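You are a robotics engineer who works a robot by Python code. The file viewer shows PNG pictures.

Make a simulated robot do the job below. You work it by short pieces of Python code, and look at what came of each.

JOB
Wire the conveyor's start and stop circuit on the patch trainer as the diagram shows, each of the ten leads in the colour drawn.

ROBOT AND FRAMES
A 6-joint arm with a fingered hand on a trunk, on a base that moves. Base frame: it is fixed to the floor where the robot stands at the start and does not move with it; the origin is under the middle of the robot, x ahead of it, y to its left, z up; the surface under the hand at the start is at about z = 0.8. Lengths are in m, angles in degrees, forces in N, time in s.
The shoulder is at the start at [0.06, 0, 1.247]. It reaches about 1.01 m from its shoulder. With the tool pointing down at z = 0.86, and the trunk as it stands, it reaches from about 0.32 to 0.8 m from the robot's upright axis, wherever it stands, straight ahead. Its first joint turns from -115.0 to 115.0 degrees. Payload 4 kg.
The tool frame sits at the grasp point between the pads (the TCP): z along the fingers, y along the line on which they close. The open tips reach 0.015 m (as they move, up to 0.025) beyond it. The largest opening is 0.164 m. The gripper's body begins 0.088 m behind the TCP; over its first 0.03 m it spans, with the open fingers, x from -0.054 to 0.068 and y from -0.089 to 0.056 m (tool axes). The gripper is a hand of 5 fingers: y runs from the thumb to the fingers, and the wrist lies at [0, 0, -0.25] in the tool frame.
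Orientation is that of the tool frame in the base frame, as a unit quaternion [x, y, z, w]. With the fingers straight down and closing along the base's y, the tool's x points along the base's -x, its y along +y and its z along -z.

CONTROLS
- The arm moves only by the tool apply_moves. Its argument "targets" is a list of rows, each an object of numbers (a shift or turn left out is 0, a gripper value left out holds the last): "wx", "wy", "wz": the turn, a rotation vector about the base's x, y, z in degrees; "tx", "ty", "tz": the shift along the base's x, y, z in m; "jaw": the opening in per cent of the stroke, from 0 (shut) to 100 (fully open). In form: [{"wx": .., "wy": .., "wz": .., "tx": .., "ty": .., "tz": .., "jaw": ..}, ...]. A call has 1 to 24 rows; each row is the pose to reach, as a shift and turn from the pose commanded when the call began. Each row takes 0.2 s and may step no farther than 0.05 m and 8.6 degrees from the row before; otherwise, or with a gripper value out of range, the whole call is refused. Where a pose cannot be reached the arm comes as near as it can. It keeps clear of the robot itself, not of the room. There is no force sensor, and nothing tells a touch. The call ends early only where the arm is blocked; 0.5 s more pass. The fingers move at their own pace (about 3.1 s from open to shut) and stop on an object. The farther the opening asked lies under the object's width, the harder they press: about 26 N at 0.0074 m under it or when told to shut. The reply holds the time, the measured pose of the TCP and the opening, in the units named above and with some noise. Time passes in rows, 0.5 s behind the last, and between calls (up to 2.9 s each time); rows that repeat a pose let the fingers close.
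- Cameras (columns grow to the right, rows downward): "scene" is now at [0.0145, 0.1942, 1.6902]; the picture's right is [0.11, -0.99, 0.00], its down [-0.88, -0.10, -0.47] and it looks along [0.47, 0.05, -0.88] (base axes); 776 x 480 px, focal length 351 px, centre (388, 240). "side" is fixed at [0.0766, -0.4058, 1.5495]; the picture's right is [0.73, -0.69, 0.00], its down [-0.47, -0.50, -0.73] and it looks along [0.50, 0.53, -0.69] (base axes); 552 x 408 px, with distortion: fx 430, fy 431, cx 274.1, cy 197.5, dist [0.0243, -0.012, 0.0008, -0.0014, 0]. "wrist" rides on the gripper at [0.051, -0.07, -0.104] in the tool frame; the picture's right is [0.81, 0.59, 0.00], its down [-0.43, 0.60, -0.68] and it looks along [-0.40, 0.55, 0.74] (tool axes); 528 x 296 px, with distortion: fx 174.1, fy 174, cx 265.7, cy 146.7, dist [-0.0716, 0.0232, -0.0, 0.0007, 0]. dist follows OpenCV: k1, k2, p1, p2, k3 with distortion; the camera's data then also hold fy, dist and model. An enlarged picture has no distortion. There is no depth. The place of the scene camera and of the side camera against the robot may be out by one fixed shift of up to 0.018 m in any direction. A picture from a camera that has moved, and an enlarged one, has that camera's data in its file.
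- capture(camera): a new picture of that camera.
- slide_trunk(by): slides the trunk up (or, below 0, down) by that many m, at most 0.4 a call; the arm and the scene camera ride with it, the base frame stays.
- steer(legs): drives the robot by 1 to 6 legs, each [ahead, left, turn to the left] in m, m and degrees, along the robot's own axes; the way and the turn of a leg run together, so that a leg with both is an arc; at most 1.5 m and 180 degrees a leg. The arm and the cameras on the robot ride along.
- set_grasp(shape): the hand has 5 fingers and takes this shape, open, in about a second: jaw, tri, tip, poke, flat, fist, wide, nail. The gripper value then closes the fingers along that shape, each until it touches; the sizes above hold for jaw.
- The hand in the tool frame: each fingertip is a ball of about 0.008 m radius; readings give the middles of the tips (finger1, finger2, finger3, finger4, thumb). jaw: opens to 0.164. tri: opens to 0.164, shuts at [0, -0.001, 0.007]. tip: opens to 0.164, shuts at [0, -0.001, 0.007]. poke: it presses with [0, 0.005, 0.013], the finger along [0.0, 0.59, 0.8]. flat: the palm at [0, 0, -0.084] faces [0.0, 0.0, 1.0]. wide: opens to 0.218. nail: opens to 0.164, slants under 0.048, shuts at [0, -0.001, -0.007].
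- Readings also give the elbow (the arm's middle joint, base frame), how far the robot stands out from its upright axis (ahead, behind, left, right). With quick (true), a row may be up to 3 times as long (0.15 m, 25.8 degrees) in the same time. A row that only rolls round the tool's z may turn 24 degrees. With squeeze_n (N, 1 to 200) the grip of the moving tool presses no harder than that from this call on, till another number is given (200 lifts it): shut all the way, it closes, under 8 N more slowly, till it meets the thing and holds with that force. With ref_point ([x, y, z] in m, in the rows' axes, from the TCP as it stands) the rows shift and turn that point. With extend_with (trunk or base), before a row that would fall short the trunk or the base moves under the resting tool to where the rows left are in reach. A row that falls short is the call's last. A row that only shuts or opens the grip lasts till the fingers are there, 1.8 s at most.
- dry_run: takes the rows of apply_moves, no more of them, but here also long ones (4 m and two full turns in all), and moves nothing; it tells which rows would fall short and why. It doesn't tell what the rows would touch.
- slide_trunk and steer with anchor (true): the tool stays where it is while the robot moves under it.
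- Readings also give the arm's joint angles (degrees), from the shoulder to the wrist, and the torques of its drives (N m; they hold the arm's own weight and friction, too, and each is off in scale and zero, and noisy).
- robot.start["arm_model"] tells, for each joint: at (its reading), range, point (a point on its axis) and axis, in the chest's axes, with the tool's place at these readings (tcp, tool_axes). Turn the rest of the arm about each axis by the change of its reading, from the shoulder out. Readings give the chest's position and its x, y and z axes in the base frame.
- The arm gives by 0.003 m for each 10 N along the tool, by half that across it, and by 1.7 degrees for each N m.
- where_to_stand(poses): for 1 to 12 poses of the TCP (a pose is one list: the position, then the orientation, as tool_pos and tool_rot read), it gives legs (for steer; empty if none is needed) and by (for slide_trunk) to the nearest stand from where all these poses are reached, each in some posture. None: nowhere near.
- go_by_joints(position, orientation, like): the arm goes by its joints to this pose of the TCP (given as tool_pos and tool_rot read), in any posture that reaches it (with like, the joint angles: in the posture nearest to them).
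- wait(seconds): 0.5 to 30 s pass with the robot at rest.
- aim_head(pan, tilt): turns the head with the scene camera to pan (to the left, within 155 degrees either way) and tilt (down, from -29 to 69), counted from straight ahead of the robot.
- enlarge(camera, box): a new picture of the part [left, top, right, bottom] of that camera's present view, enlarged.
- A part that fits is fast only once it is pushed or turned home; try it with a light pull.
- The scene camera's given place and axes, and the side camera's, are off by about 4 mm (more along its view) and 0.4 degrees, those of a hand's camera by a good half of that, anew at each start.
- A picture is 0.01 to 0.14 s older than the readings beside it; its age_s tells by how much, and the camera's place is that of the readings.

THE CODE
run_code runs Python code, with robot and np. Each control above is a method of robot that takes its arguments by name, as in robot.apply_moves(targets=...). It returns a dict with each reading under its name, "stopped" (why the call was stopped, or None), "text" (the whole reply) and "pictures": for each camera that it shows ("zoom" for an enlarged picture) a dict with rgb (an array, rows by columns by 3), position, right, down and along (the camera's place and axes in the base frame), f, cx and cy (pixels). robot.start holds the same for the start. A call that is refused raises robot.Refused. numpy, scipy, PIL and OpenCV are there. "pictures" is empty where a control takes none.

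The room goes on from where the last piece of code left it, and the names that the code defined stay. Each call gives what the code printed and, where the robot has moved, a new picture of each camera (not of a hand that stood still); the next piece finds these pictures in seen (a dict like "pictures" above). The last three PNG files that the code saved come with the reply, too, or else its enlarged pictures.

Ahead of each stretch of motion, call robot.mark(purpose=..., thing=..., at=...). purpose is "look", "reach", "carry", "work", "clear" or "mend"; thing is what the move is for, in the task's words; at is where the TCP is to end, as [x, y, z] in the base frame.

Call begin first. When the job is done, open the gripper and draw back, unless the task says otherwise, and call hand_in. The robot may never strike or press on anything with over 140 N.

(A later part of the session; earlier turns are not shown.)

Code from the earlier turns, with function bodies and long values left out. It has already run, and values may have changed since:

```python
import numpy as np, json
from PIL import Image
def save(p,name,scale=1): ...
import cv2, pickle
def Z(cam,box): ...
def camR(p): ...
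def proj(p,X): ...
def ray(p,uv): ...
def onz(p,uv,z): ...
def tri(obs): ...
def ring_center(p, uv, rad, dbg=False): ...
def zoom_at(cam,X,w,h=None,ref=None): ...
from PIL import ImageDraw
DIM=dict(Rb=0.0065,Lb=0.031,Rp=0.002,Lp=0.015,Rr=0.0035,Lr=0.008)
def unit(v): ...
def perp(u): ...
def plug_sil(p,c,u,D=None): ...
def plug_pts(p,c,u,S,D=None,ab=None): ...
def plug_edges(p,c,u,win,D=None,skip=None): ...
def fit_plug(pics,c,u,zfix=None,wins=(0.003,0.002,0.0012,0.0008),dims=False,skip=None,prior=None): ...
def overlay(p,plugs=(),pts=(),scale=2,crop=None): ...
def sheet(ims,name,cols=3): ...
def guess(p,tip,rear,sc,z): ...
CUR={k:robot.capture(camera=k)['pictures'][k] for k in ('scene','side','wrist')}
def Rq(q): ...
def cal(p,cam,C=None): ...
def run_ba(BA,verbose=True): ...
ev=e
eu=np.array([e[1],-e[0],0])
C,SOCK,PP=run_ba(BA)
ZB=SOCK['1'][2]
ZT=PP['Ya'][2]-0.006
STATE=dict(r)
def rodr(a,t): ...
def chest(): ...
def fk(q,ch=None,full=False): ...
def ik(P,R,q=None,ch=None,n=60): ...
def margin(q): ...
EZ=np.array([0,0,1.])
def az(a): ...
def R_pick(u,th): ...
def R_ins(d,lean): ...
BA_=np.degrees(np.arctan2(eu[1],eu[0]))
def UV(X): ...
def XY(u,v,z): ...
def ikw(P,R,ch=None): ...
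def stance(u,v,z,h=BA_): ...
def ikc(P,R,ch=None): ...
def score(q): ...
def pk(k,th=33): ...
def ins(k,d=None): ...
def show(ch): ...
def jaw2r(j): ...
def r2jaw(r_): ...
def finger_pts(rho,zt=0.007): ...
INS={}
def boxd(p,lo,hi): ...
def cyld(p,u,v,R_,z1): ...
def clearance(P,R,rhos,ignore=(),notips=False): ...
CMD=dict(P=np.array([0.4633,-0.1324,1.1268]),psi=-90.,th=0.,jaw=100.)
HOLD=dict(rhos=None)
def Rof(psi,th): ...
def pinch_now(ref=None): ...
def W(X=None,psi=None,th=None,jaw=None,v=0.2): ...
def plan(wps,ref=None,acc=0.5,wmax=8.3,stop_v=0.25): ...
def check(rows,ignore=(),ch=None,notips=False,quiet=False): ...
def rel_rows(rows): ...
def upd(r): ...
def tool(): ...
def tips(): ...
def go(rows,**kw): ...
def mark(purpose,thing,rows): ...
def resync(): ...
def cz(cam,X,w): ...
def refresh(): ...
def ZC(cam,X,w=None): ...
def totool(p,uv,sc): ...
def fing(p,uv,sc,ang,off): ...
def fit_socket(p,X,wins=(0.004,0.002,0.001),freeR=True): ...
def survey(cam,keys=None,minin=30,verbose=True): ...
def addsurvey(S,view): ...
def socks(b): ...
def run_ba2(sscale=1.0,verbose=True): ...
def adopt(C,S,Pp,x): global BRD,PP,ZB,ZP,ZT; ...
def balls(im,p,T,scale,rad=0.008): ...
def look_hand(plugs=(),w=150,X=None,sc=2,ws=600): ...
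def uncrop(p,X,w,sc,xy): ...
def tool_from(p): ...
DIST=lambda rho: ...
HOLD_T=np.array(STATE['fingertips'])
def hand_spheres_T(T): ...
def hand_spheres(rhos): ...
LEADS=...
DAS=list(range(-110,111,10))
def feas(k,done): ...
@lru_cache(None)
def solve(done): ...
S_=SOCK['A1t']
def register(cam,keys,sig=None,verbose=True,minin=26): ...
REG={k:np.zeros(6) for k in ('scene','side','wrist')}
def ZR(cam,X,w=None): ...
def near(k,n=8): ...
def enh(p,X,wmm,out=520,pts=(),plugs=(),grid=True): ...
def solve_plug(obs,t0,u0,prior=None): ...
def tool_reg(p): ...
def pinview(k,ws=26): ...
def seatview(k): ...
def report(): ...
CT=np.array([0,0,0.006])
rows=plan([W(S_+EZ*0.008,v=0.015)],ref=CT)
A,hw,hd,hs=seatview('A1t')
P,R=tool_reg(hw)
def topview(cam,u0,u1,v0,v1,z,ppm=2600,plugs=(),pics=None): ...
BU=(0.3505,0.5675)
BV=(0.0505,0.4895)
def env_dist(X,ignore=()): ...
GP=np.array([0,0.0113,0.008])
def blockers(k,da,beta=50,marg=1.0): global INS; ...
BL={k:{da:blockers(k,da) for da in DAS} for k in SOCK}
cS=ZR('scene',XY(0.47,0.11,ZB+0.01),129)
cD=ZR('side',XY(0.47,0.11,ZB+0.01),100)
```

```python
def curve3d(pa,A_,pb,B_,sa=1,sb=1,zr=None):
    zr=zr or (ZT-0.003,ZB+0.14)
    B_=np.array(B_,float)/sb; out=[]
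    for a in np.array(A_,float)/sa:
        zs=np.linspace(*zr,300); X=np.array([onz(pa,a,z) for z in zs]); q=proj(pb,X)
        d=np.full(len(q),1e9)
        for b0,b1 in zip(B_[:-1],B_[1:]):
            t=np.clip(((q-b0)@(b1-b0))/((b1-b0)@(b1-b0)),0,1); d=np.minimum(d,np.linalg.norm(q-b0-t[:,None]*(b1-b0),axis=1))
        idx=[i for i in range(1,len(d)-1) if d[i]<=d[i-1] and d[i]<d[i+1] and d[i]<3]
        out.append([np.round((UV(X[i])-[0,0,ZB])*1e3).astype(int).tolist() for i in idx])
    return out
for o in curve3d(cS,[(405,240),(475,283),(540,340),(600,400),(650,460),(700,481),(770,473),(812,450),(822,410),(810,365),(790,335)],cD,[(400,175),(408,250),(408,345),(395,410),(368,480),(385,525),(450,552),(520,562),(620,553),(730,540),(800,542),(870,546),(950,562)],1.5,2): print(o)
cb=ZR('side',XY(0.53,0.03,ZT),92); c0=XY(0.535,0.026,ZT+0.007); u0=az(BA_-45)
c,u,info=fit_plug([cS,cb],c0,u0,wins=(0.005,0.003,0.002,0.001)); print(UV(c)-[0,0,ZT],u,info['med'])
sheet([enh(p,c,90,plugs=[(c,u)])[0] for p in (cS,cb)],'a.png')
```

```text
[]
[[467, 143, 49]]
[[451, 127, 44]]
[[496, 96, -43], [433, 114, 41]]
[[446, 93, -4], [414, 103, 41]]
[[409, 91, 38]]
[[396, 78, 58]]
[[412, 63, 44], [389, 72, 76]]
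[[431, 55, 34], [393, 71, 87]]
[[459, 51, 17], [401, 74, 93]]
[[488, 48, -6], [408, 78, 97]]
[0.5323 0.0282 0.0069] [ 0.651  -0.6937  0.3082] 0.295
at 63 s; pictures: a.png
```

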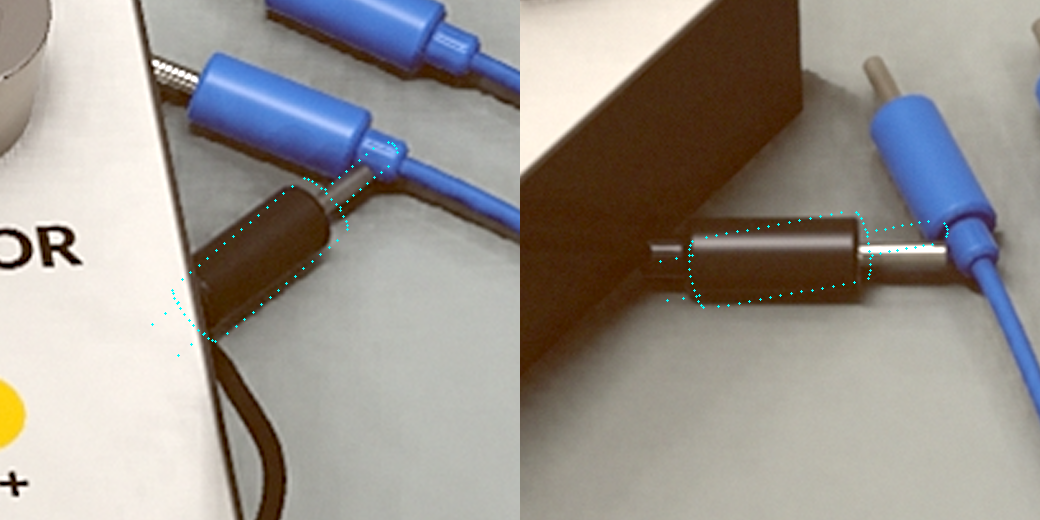

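```python
HOLD['rhos']=None
rows=plan([W(S_+EZ*0.019,v=0.03)],ref=CT); sv=dict(CMD); CMD.update(rows[-1])
rows+=plan([W(S_+EZ*0.0205,jaw=15,v=0.02),W(S_+EZ*0.034,jaw=23,v=0.04),W(S_+EZ*0.085,jaw=26,v=0.12),W(XY(0.455,0.075,ZB+0.095),psi=-210,jaw=28,v=0.15),W(XY(0.452,0.052,ZB+0.075),psi=-206,v=0.1)],ref=CT); CMD.update(sv)
if check(rows,ignore=('plug A1t',)):
    mark('clear','plug in A1 (upper)',rows); go(rows); tips()
refresh(); cS=ZR('scene',XY(0.47,0.11,ZB+0.01),129); cD=ZR('side',XY(0.47,0.11,ZB+0.01),110)
overlay(cS,[(S_+EZ*DIM['Lb']/2,-EZ)],scale=1.5).save('a.png'); overlay(cD,[(S_+EZ*DIM['Lb']/2,-EZ)],scale=2).save('b.png')
```

```text
15 rows; joints [-25.  19. 104.   0.  44.  35.] [ -9.  32. 112.   0.  52.  80.] jump 9 OK | nearest [(4.3, 'board', 'f1tip', 0), (13.1, 'relay', 'f2', 3), (49.2, 'table', 'f1tip', 0)]
t 66.6 err mm [ 0.3 -0.  -0.5] deg [ 0.   0.2 -0.4] width 0.0452 q [ -9.  19. 112.   0.  48.  35.] stopped None
tips mm [[29.1, -8.3, 6.4], [18.2, 25.0, 7.3], [-17.9, 24.5, 7.5], [-29.8, -8.6, 6.7], [0.4, -30.5, 5.9]]
at 67 s; pictures: scene, wrist, side, a.png, b.png
```

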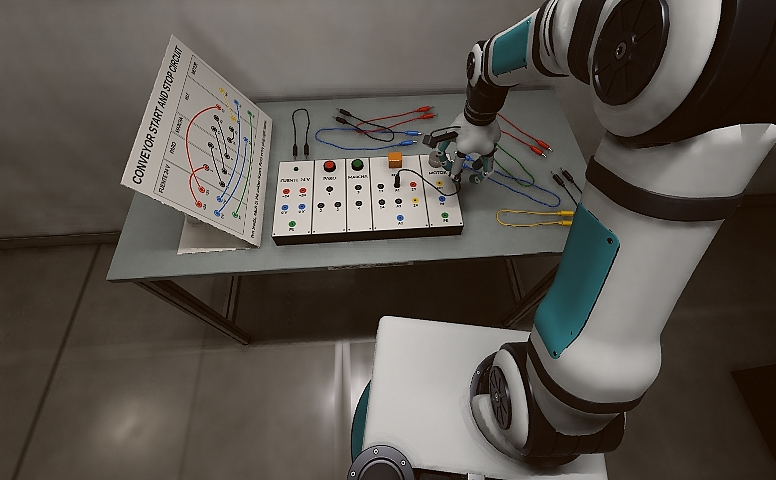

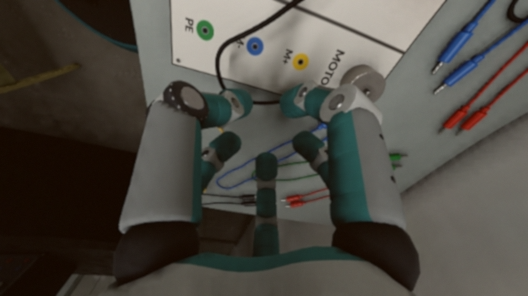

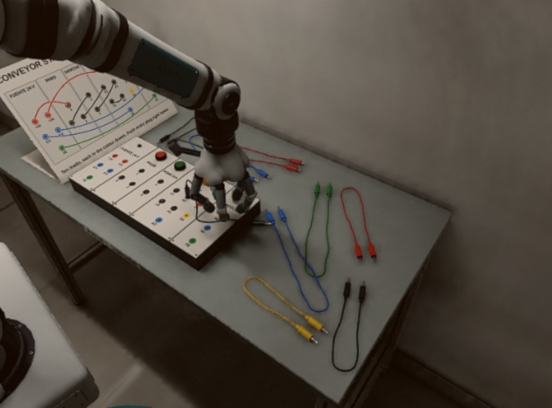

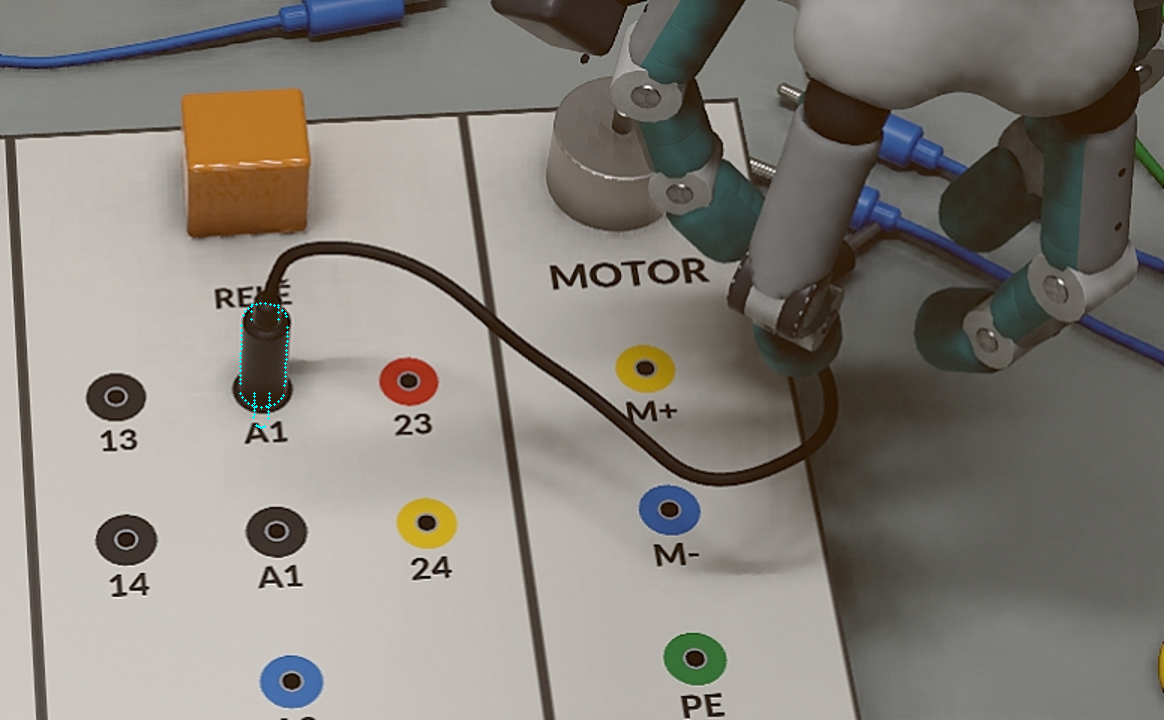

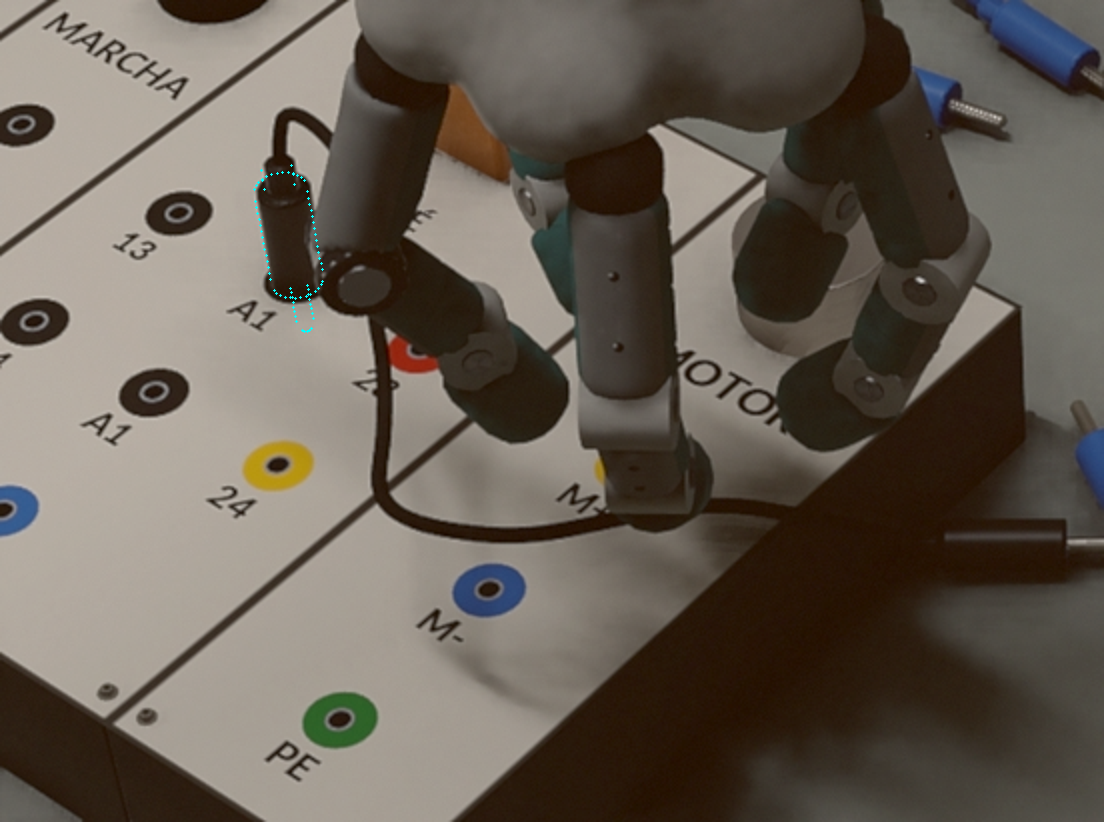

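```python
register('wrist',['M+','M-','PER','24','23'])
cW=ZR('wrist',XY(0.445,0.06,ZB+0.02),130); P,R=tool_reg(cW); print('true-cmd',(P-CMD['P'])*1e3)
overlay(cW,pts=[XY(u_/1e3,v_/1e3,ZB+h/1e3) for u_,v_,h in ((414,103,41),(412,63,44),(431,55,34),(459,51,17),(488,48,-6))],scale=2).save('a.png')
```

```text
wrist M+(1.5,-2.1|8.1,48) M-(1.2,-2.2|8.1,48) PER(0.9,-2.3|8.1,48)
 -> [ 0.04 -1.87 -0.18 -0.23  0.08 -0.04] rms 0.19
true-cmd [-0.2114 -0.6349  0.1132]
at 67 s; pictures: a.png
```

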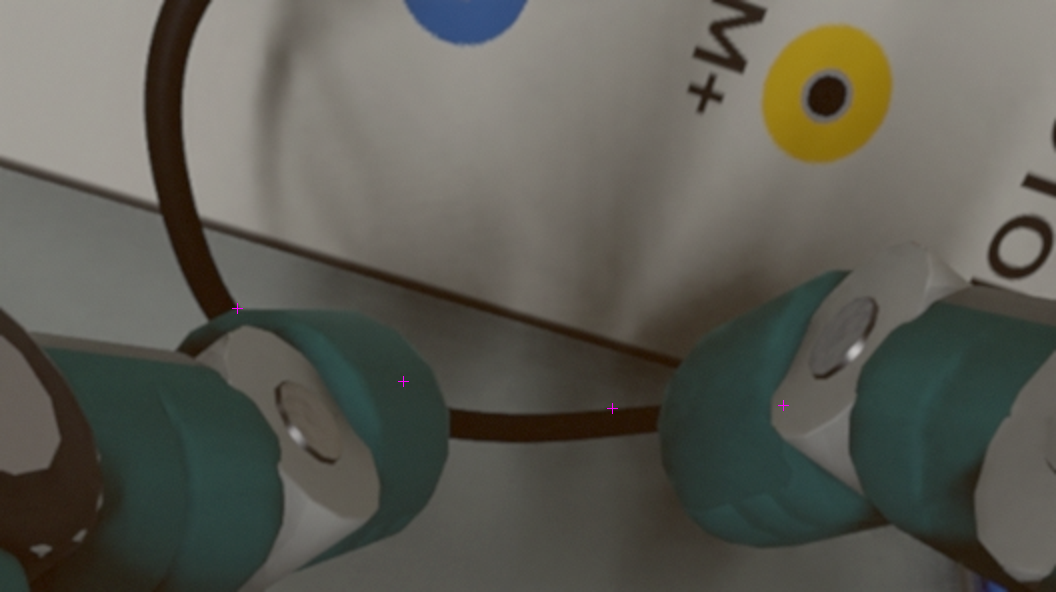

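```python
G0=XY(0.449,0.0495,ZB+0.019)
rows=plan([W(G0+EZ*0.01,jaw=24,v=0.1),W(G0,jaw=20,v=0.04)],ref=CT); check(rows); rows+=[dict(rows[-1],jaw=0.)]
mark('mend','first black lead, cable',rows); go(rows,squeeze_n=15); tips()
refresh(); cS=ZR('scene',XY(0.47,0.07,ZB+0.01),129); cD=ZR('side',XY(0.47,0.07,ZB+0.01),100); cW=ZR('wrist',G0,130)
sheet([enh(p,G0,170 if p is not cW else 70,out=600)[0] for p in (cS,cD,cW)],'a.png')
```

```text
4 rows; joints [ -9.  21. 113.   0.  41.  35.] [ -9.  25. 114.   0.  46.  35.] jump 3 OK | nearest [(9.7, 'board', 'f1tip', 3), (38.1, 'motor', 'f2', 3), (54.7, 'table', 'f1tip', 3)]
t 68.4 err mm [ 1.1 -0.5 -0.8] deg [-0.1  0.1 -0.4] width 0.0201 q [ -8.  25. 114.   0.  41.  35.] stopped None
tips mm [[17.2, -6.1, 6.9], [9.7, 14.1, 6.9], [-11.2, 14.6, 6.2], [-17.1, -4.9, 6.7], [0.2, -17.7, 5.6]]
at 69 s; pictures: scene, wrist, side, a.png
```

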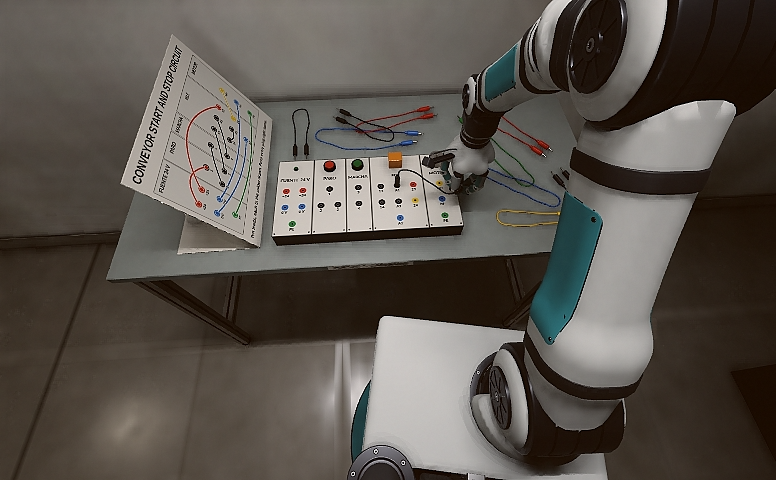

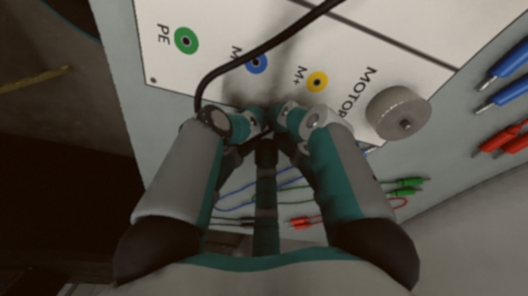

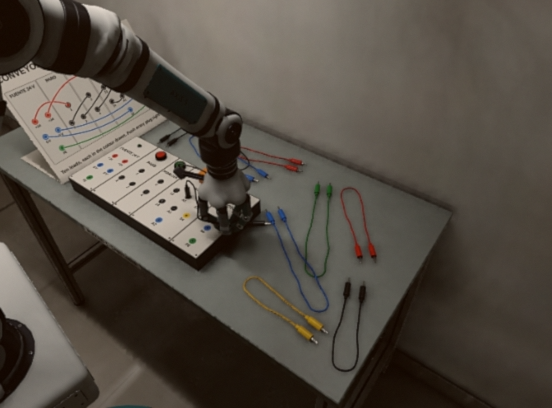

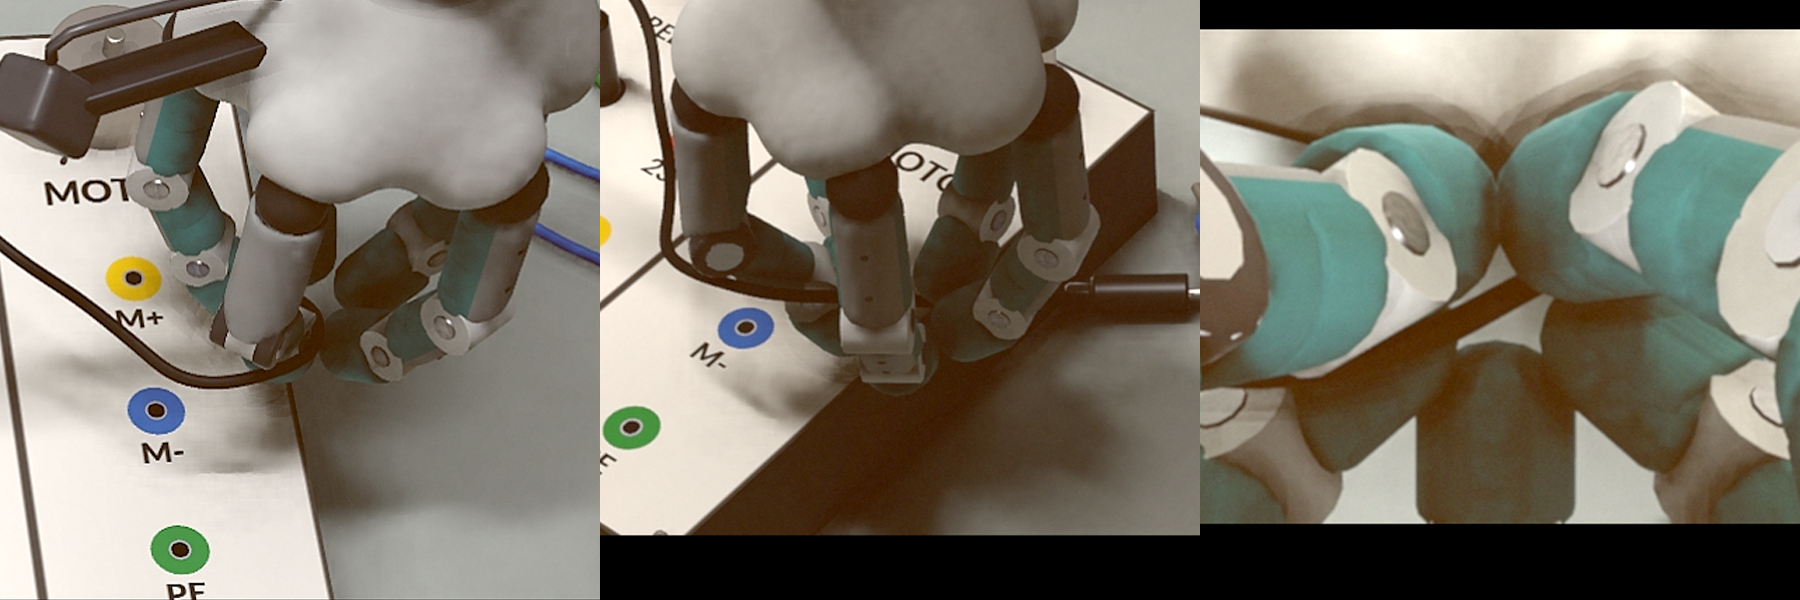

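```python
go([dict(CMD)]*3); tips()
rows=plan([W(XY(0.435,0.045,ZB+0.085),v=0.08)],ref=CT)
if STATE['gripper_width']<0.012: go(rows); tips()
refresh(); G1=pinch_now(CT); cS=ZR('scene',G1+eu*0.03-EZ*0.03,140); cD=ZR('side',G1+eu*0.03-EZ*0.03,110); cW=ZR('wrist',G1,200)
sheet([enh(p,G1+eu*0.03-EZ*0.03,220,out=600)[0] for p in (cS,cD)],'a.png')
```

```text
t 70.9 err mm [-0.1 -0.1 -0.1] deg [-0.1  0.2  0.2] width 0.0 q [ -8.  25. 114.   0.  41.  34.] stopped None
tips mm [[7.4, -2.4, 11.6], [5.6, 4.0, 10.0], [-4.6, 6.7, 10.6], [-6.6, -2.9, 10.4], [-0.3, -8.5, 10.5]]
t 72.3 err mm [ 0.4  0.1 -1.3] deg [-0.2  0.  -0.1] width 0.0 q [ -8.  16. 115.  -0.  48.  34.] stopped None
tips mm [[7.4, -2.4, 11.6], [5.6, 4.0, 10.0], [-4.6, 6.7, 10.6], [-6.6, -2.9, 10.4], [-0.3, -8.5, 10.5]]
at 73 s; pictures: scene, wrist, side, a.png
```

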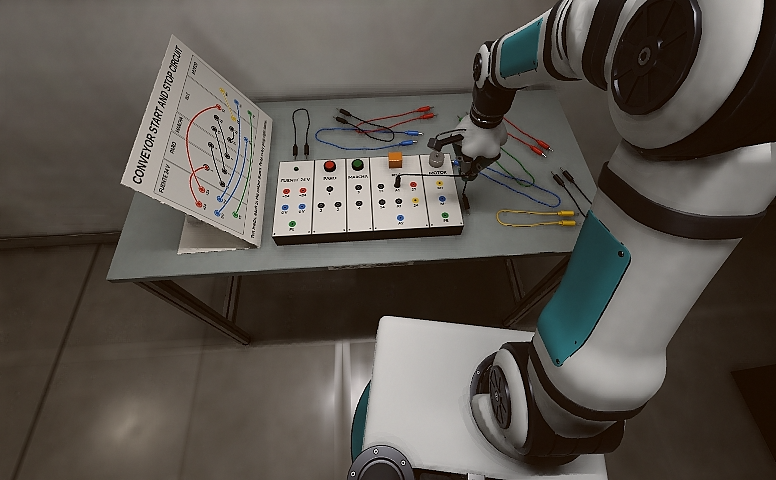

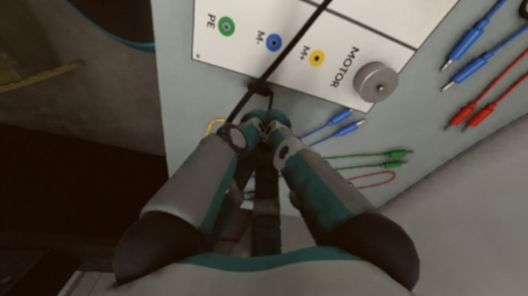

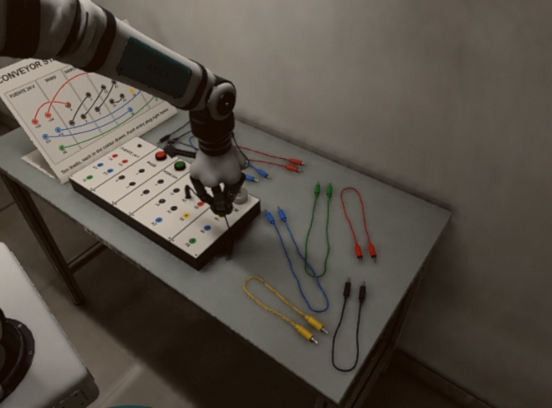

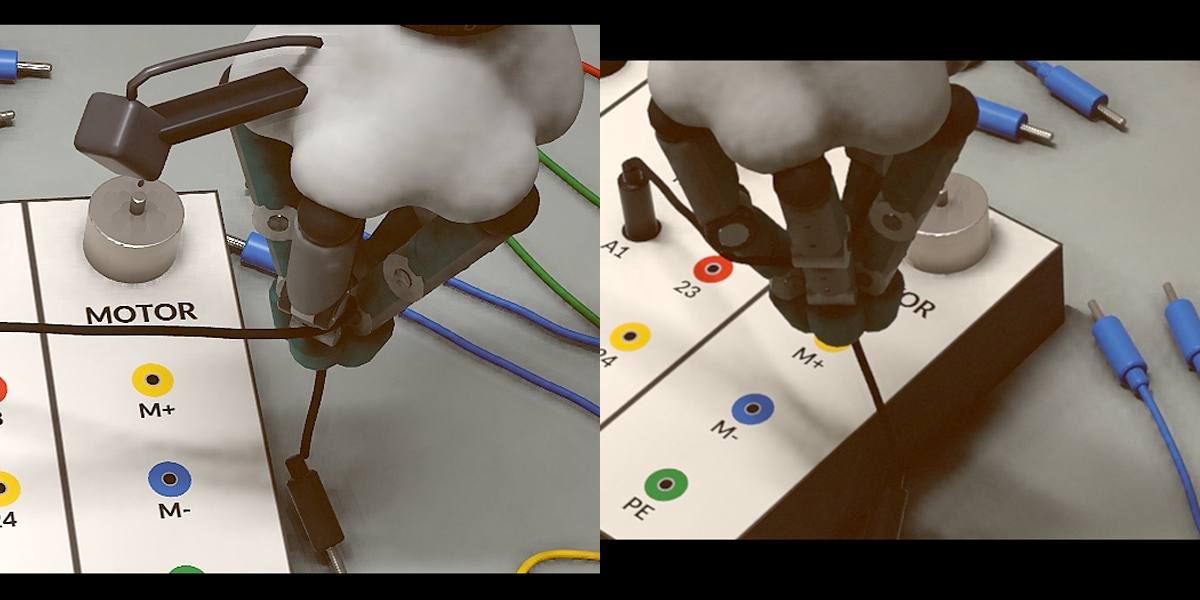

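```python
refresh(); Xc=XY(0.425,0.04,ZT+0.035); cS=ZR('scene',Xc); cD=ZR('side',Xc)
A=[enh(p,Xc,130,out=700) for p in (cS,cD)]; 
im=np.asarray(cD['rgb']).astype(float); cD2=dict(cD,rgb=np.clip(im*4,0,255)); A[1]=enh(cD2,Xc,130,out=700)
sheet([a[0] for a in A],'a.png')
```

```text
at 73 s; pictures: a.png
```

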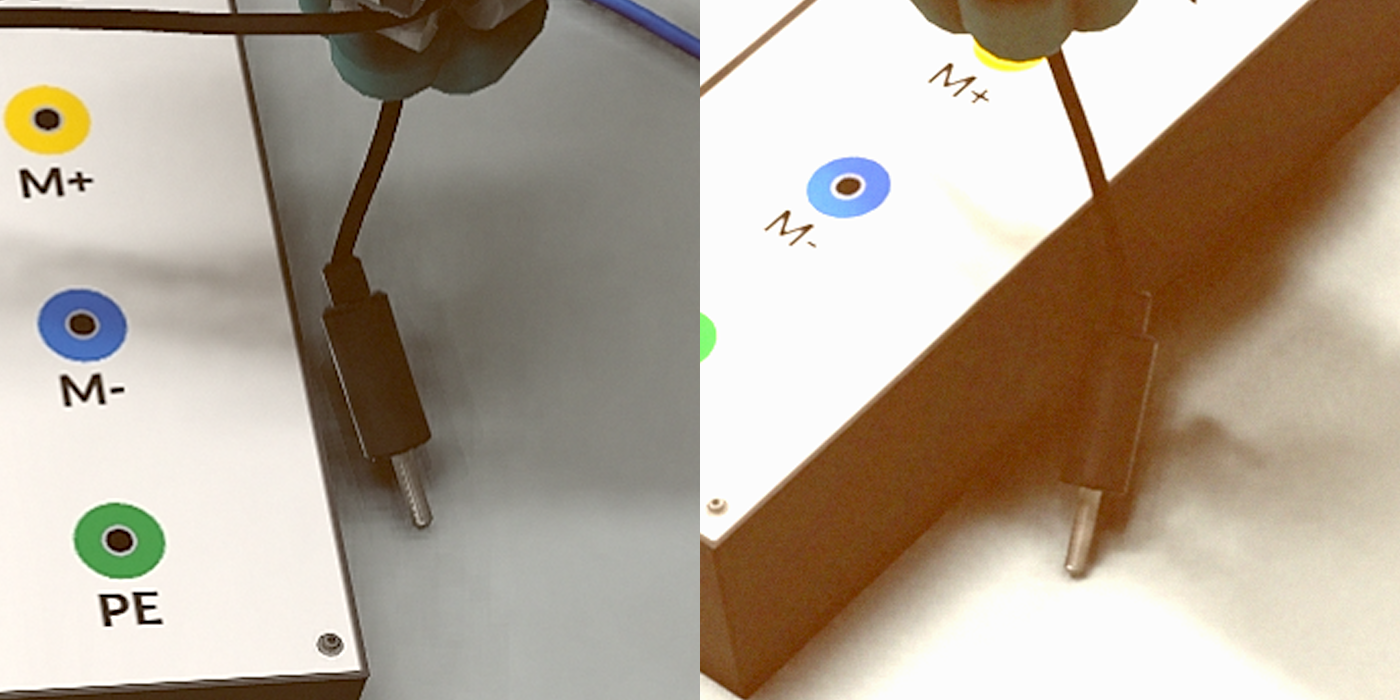

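```python
def T2(a,b): X,e=tri([(cS,A[0][1](a)),(cD,A[1][1](b))]); print(np.round((UV(X)-[0,0,ZB])*1e3,1),round(e[0]*1e3,2)); return X
t=T2((421,524),(376,574)); e=T2((342,262),(435,295)); print(np.linalg.norm(t-e),np.linalg.norm(e-pinch_now(CT)),UV(pinch_now(CT))-[0,0,ZB])
```

```text
[408.   22.4 -45.5] 0.24
[446.2  37.5 -12.1] 0.16
0.05295333553249859 0.09805727957522649 [0.435 0.045 0.085]
at 73 s; pictures: none, as the robot has not moved
```

```python
S_=SOCK['4']; HOLD['rhos']=np.array(STATE['fingertips'])
rows=plan([W(XY(0.44,0.065,ZB+0.135),psi=-200,v=0.08),W(XY(0.465,0.115,ZB+0.17),psi=-190,v=0.08),W(XY(0.505,0.175,ZB+0.18),psi=-175,v=0.08),W(XY(0.50,0.245,ZB+0.177),psi=-155,v=0.08),W(S_+EZ*0.163,psi=-135,v=0.06)],ref=CT,acc=0.12)
if check(rows):
    mark('carry','first black lead, plug to 4',rows); go(rows); tips()
```

```text
26 rows; joints [-37.  12.  91.   0.  49.  -8.] [ -8.  23. 115.   0.  66.  33.] jump 3 OK | nearest [(79.6, 'board', 'f1tip', 0), (98.9, 'motor', 'f2', 0), (124.6, 'table', 'f1tip', 0)]
t 79.6 err mm [-0.2 -0.6 -1.1] deg [-0.1  0.1 -0. ] width 0.0 q [-37.  16. 103.   0.  61.  -8.] stopped None
tips mm [[7.4, -2.4, 11.6], [5.6, 4.0, 10.0], [-4.6, 6.7, 10.6], [-7.4, -3.9, 10.0], [0.4, -8.3, 10.1]]
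at 80 s; pictures: scene, wrist, side
```

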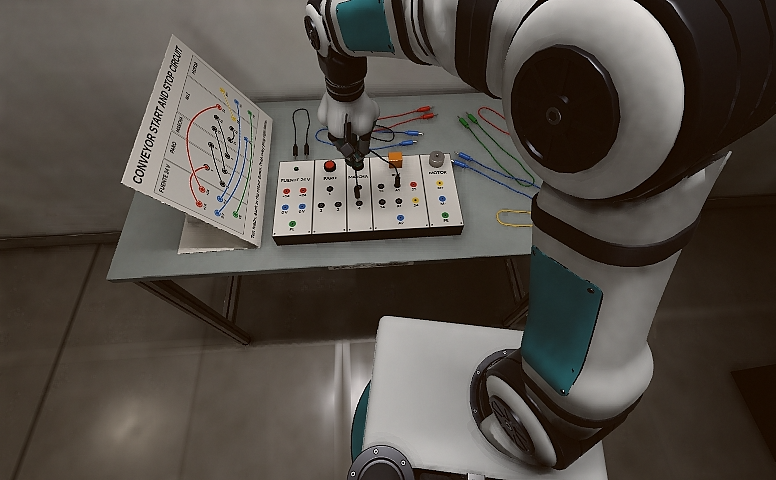

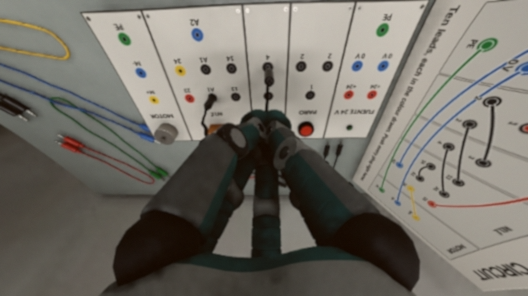

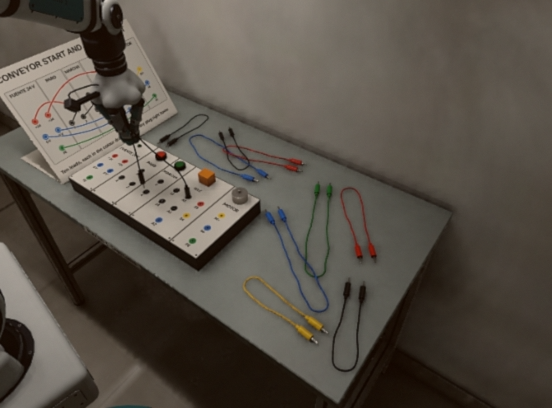

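```python
refresh(); Xc=S_+EZ*0.035; cS=ZR('scene',Xc); cD=ZR('side',Xc); cW=ZR('wrist',Xc)
A=[enh(p,Xc,110,out=520,plugs=[(S_+EZ*(0.012+0.0305),-EZ)],pts=[S_]) for p in (cS,cD,cW)]; sheet([a[0] for a in A],'a.png')
```

```text
at 82 s; pictures: a.png
```

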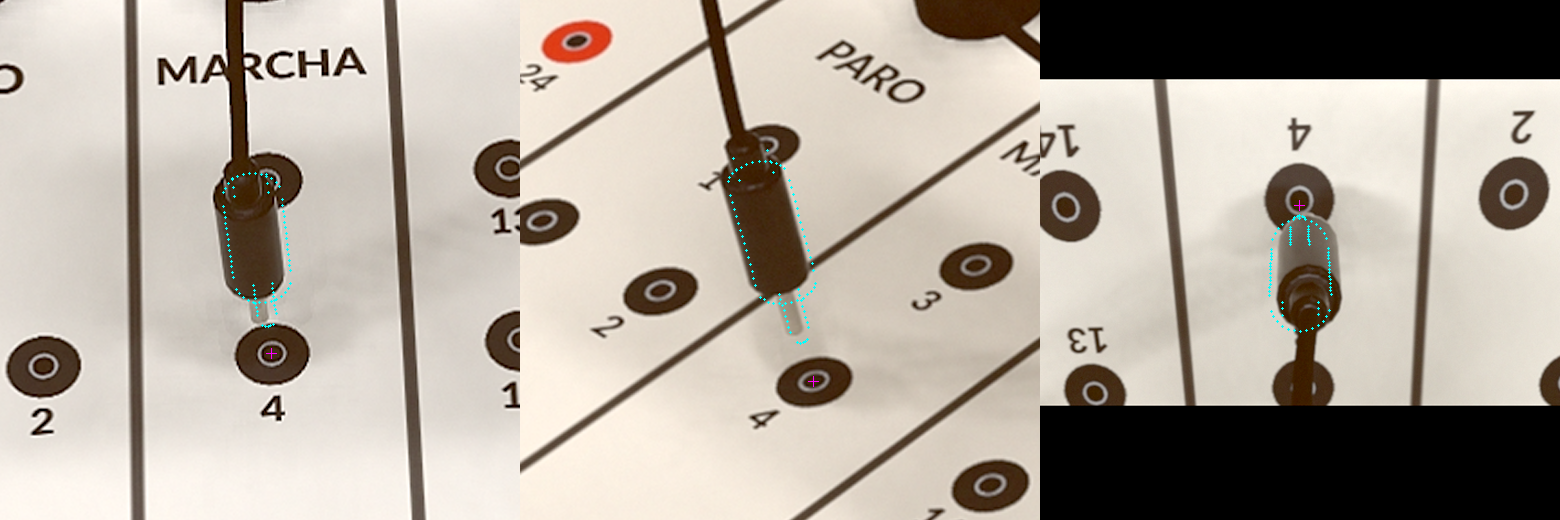

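```python
def hang_measure(k,c0=None,cams=('scene','side'),show=True,wins=(0.004,0.002,0.0012,0.0008)):
    refresh(); S_=SOCK[k]
    for cam in cams: register(cam,near(k,9),verbose=False)
    c0=S_+EZ*0.04 if c0 is None else c0
    pics=[ZR(cam,c0) for cam in cams]
    c,u,info=fit_plug(pics,c0,-EZ,wins=wins); t=c+u*(DIM['Lb']/2+DIM['Lp'])
    print('tip-socket uvz',np.round(UV(t-S_)*1e3,2),'tilt deg',np.round(np.degrees(UV(u)[:2]),1),info['n'],info['med'])
    if show: sheet([enh(p,c+u*0.012,80,plugs=[(c,u)],pts=[S_])[0] for p in pics],'a.png')
    return c,u,t
c,u,t=hang_measure('4',S_+EZ*0.043+ev*0.002,cams=('scene','side','wrist'))
d=S_+EZ*0.004-t
if np.linalg.norm(d[:2])<0.006:
    rows=plan([W(pinch_now(CT)+d,v=0.012)],ref=CT,acc=0.03); mark('work','plug into 4',rows); go(rows)
```

```text
tip-socket uvz [-0.45  1.57 13.57] tilt deg [-0.4 -0.3] [52, 59, 47] 0.107
t 83.0 err mm [-0.1  0.3 -1.7] deg [-0.2  0.2 -0. ] width 0.0 q [-36.  17. 103.   0.  60.  -8.] stopped None
at 83 s; pictures: scene, wrist, side, a.png
```

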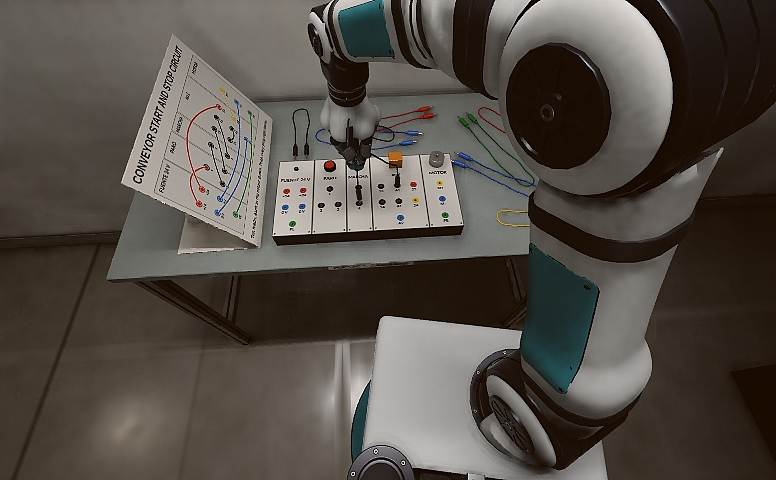

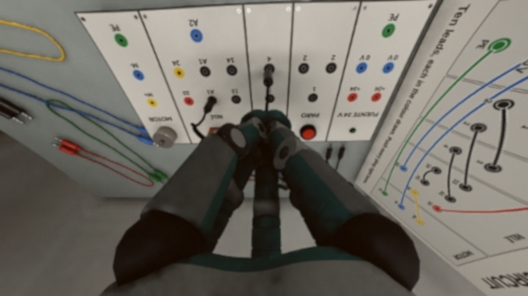

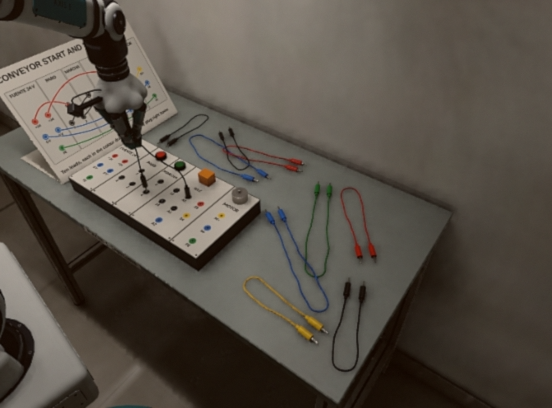

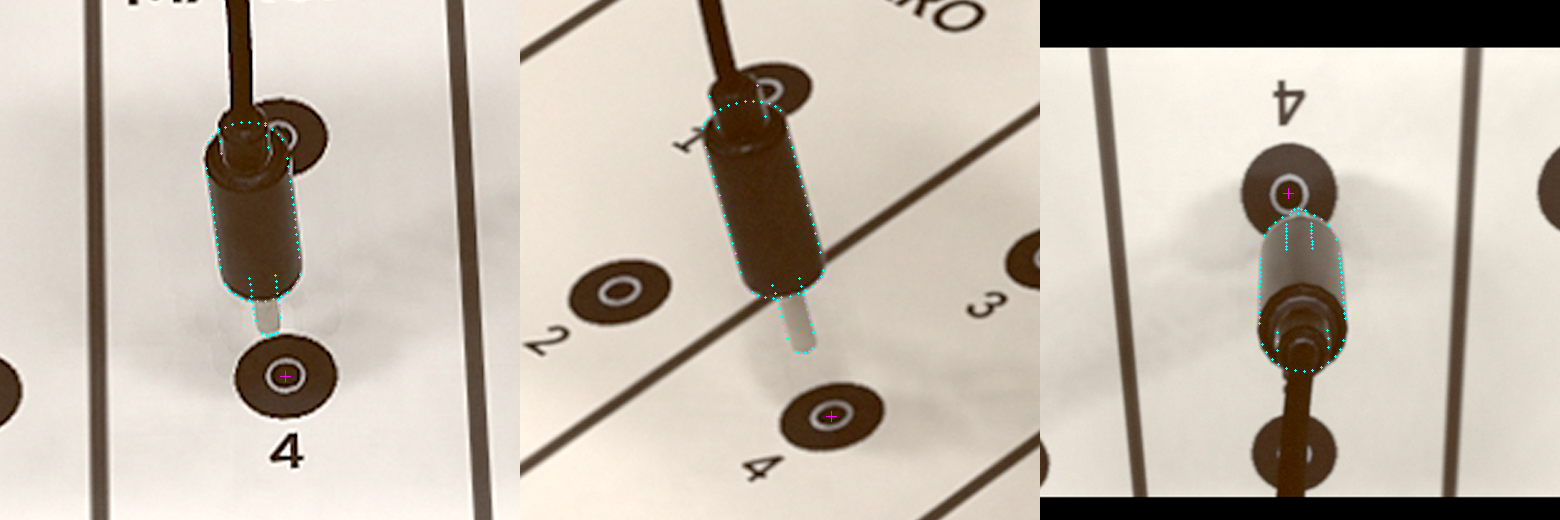

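```python
c,u,t=hang_measure('4',c+d,cams=('scene','side','wrist'),wins=(0.002,0.0012,0.0008))
```

```text
tip-socket uvz [ 0.15 -2.61  3.53] tilt deg [-0.1 -1.1] [53, 59, 45] 0.09
at 83 s; pictures: a.png
```

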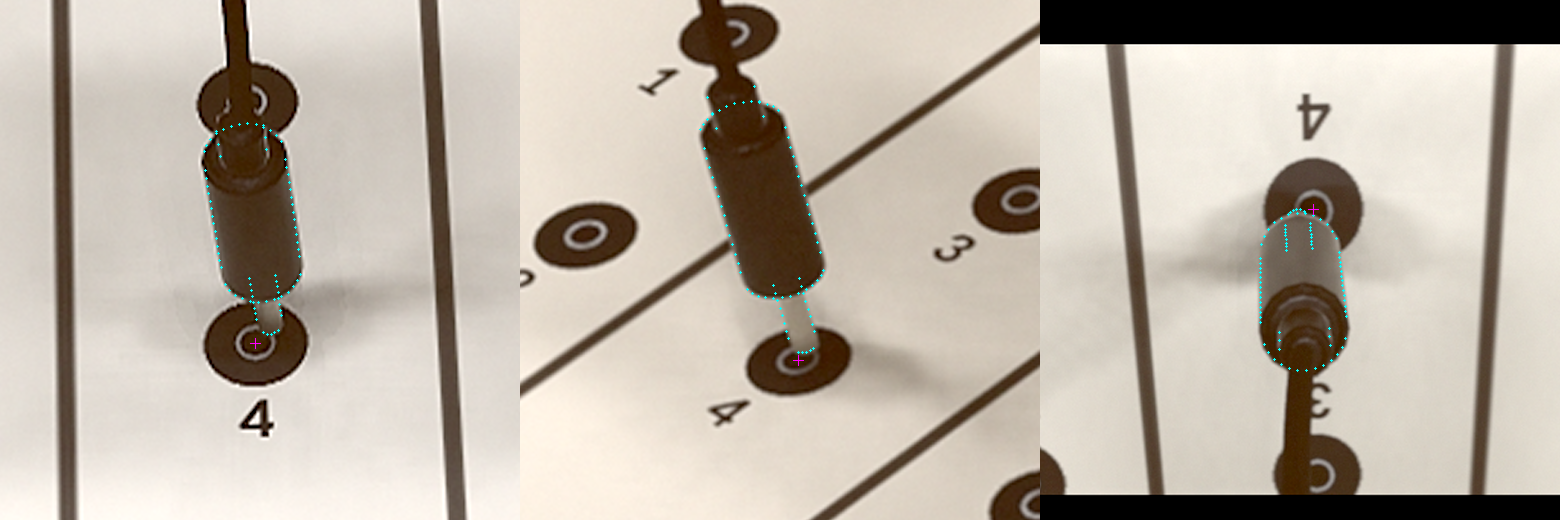

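```python
for s in (1.5,0.5,0.52,0.55):
    upd(robot.wait(seconds=s)); print(STATE['clock'],end=' '); c,u,t=hang_measure('4',c,wins=(0.004,0.002,0.0012,0.0008),show=False)
sheet([enh(ZR(cam,c),c+u*0.012,80,plugs=[(c,u)],pts=[S_])[0] for cam in ('scene','side')],'a.png')
```

```text
84.5 tip-socket uvz [ 0.6  -0.86  2.98] tilt deg [ 0.  -0.5] [53, 59] 0.089
85.1 tip-socket uvz [ 0.48 -1.23  3.16] tilt deg [ 0.  -0.6] [53, 59] 0.089
85.6 tip-socket uvz [ 0.53 -1.15  3.12] tilt deg [ 0.1 -0.4] [53, 59] 0.085
86.4 tip-socket uvz [ 0.51 -1.27  3.16] tilt deg [ 0.1 -0.5] [53, 59] 0.083
at 86 s; pictures: scene, wrist, side, a.png
```

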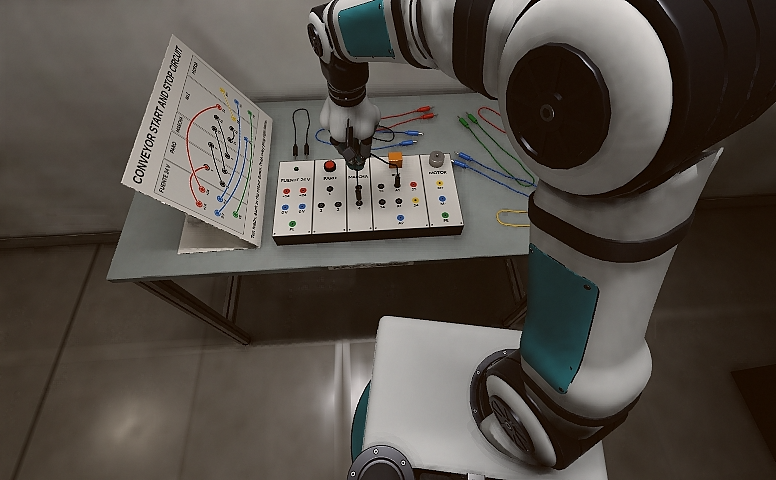

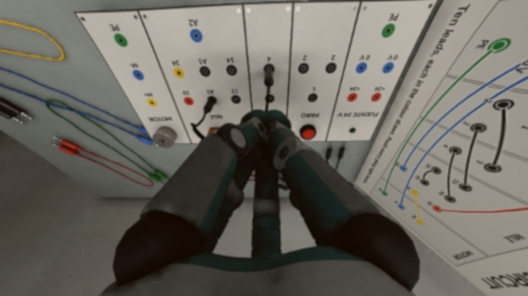

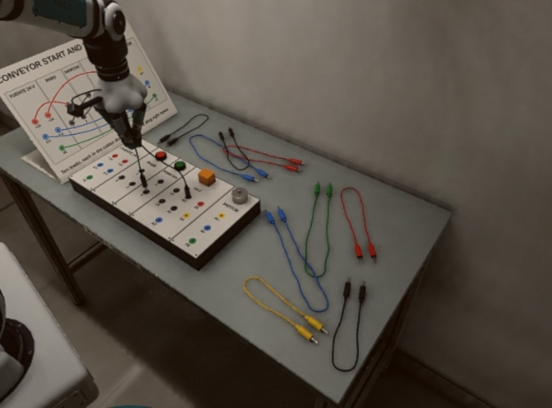

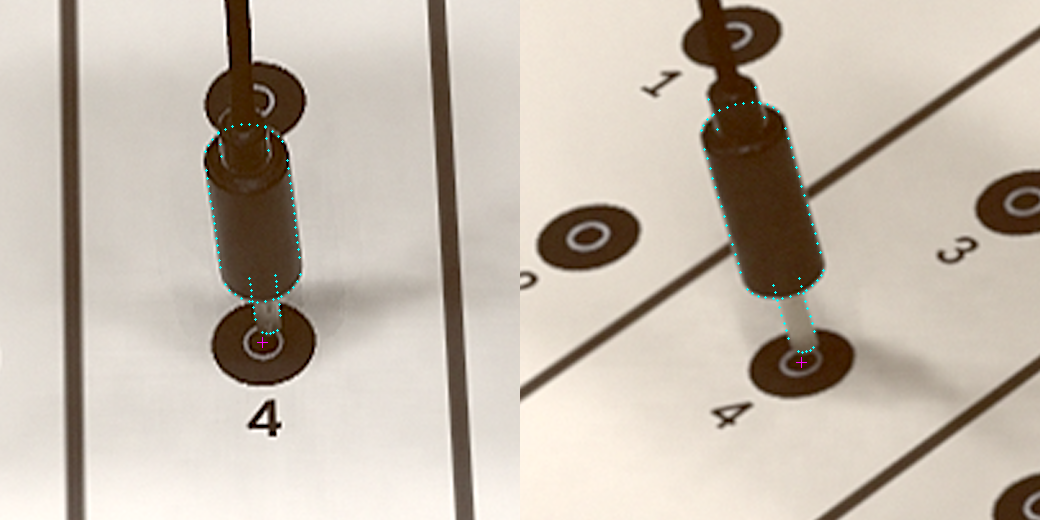

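```python
g0=pinch_now(CT); d=S_-t; d[2]=0
rows=plan([W(g0+d-EZ*0.0015,v=0.003),W(g0+d-EZ*0.005,v=0.006),W(g0+d-EZ*0.014,v=0.015)],ref=CT); go(rows)
c,u,t=hang_measure('4',S_+EZ*0.023,cams=('scene','side','wrist'))
```

```text
t 88.6 err mm [-0.1  0.5 -1.1] deg [-0.2  0.2 -0. ] width 0.0 q [-37.  18. 104.   0.  58.  -8.] stopped None
tip-socket uvz [ 0.36  1.09 -7.89] tilt deg [-1.   5.7] [18, 44, 16] 0.191
at 91 s; pictures: scene, wrist, side, a.png
```

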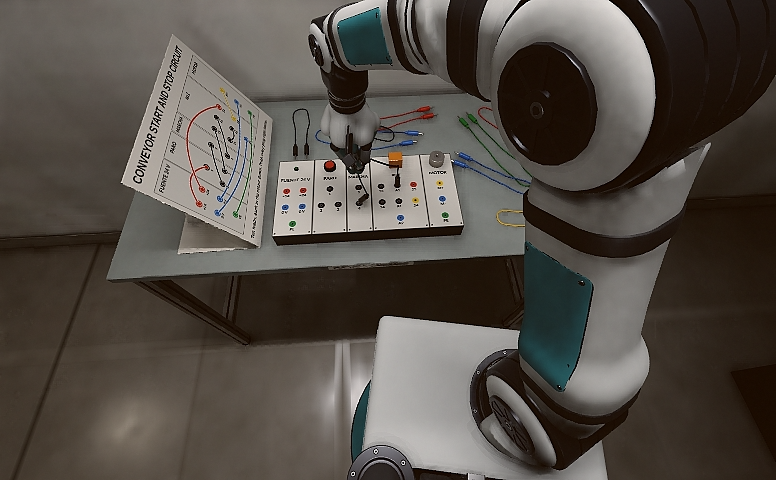

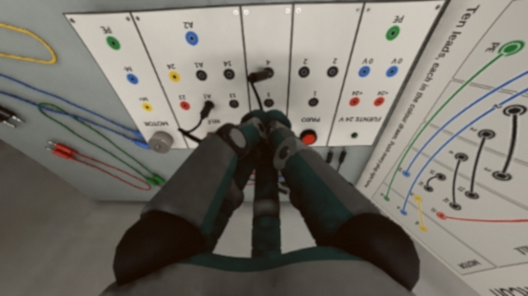

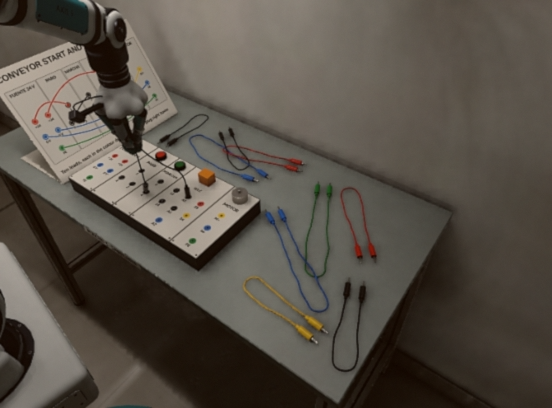

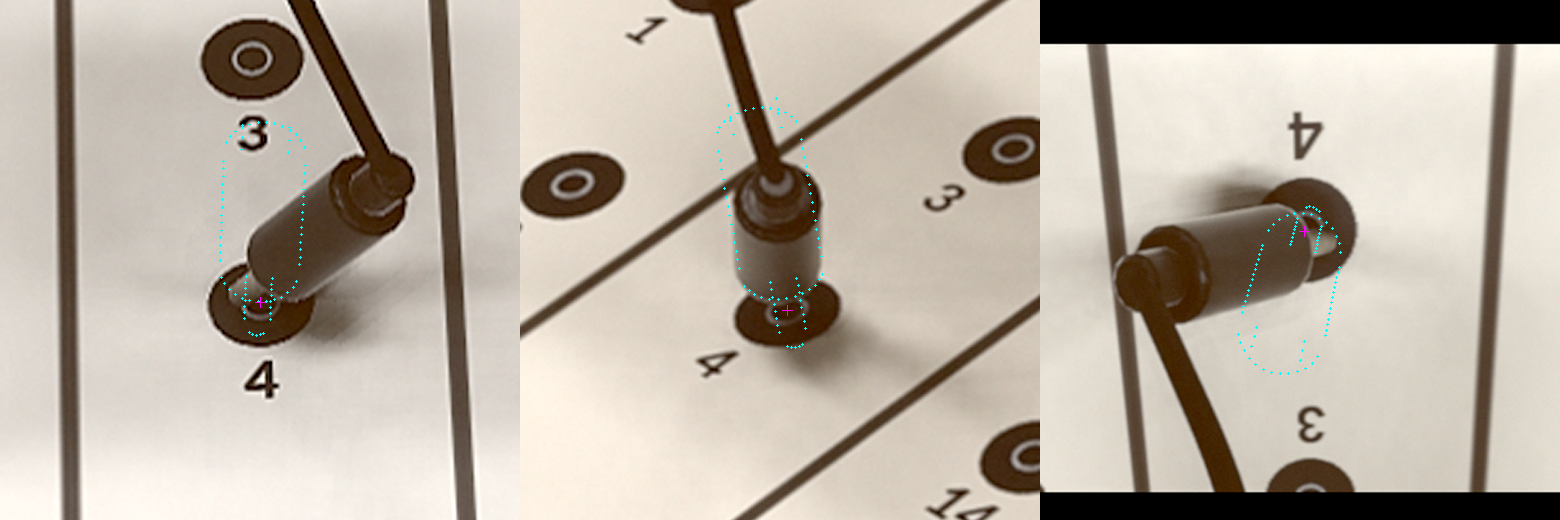

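```python
rows=plan([W(g0+d-EZ*0.0012,v=0.012)],ref=CT,acc=0.03); mark('mend','plug into 4',rows); go(rows)
for s in (2.0,0.5):
    upd(robot.wait(seconds=s)); print(STATE['clock'],end=' '); c,u,t=hang_measure('4',S_+EZ*0.033,cams=('scene','side','wrist'))
```

```text
t 92.3 err mm [ 0.8 -1.9 -1.2] deg [-0.2  0.2 -0. ] width 0.0 q [-37.  17. 103.   0.  60.  -8.] stopped None
94.4 tip-socket uvz [-0.96 -2.35  1.91] tilt deg [-0.7 -1.1] [53, 59, 47] 0.084
95.1 tip-socket uvz [-0.54 -1.64  1.81] tilt deg [-0.7 -0.8] [53, 59, 47] 0.103
at 96 s; pictures: scene, wrist, side, a.png
```

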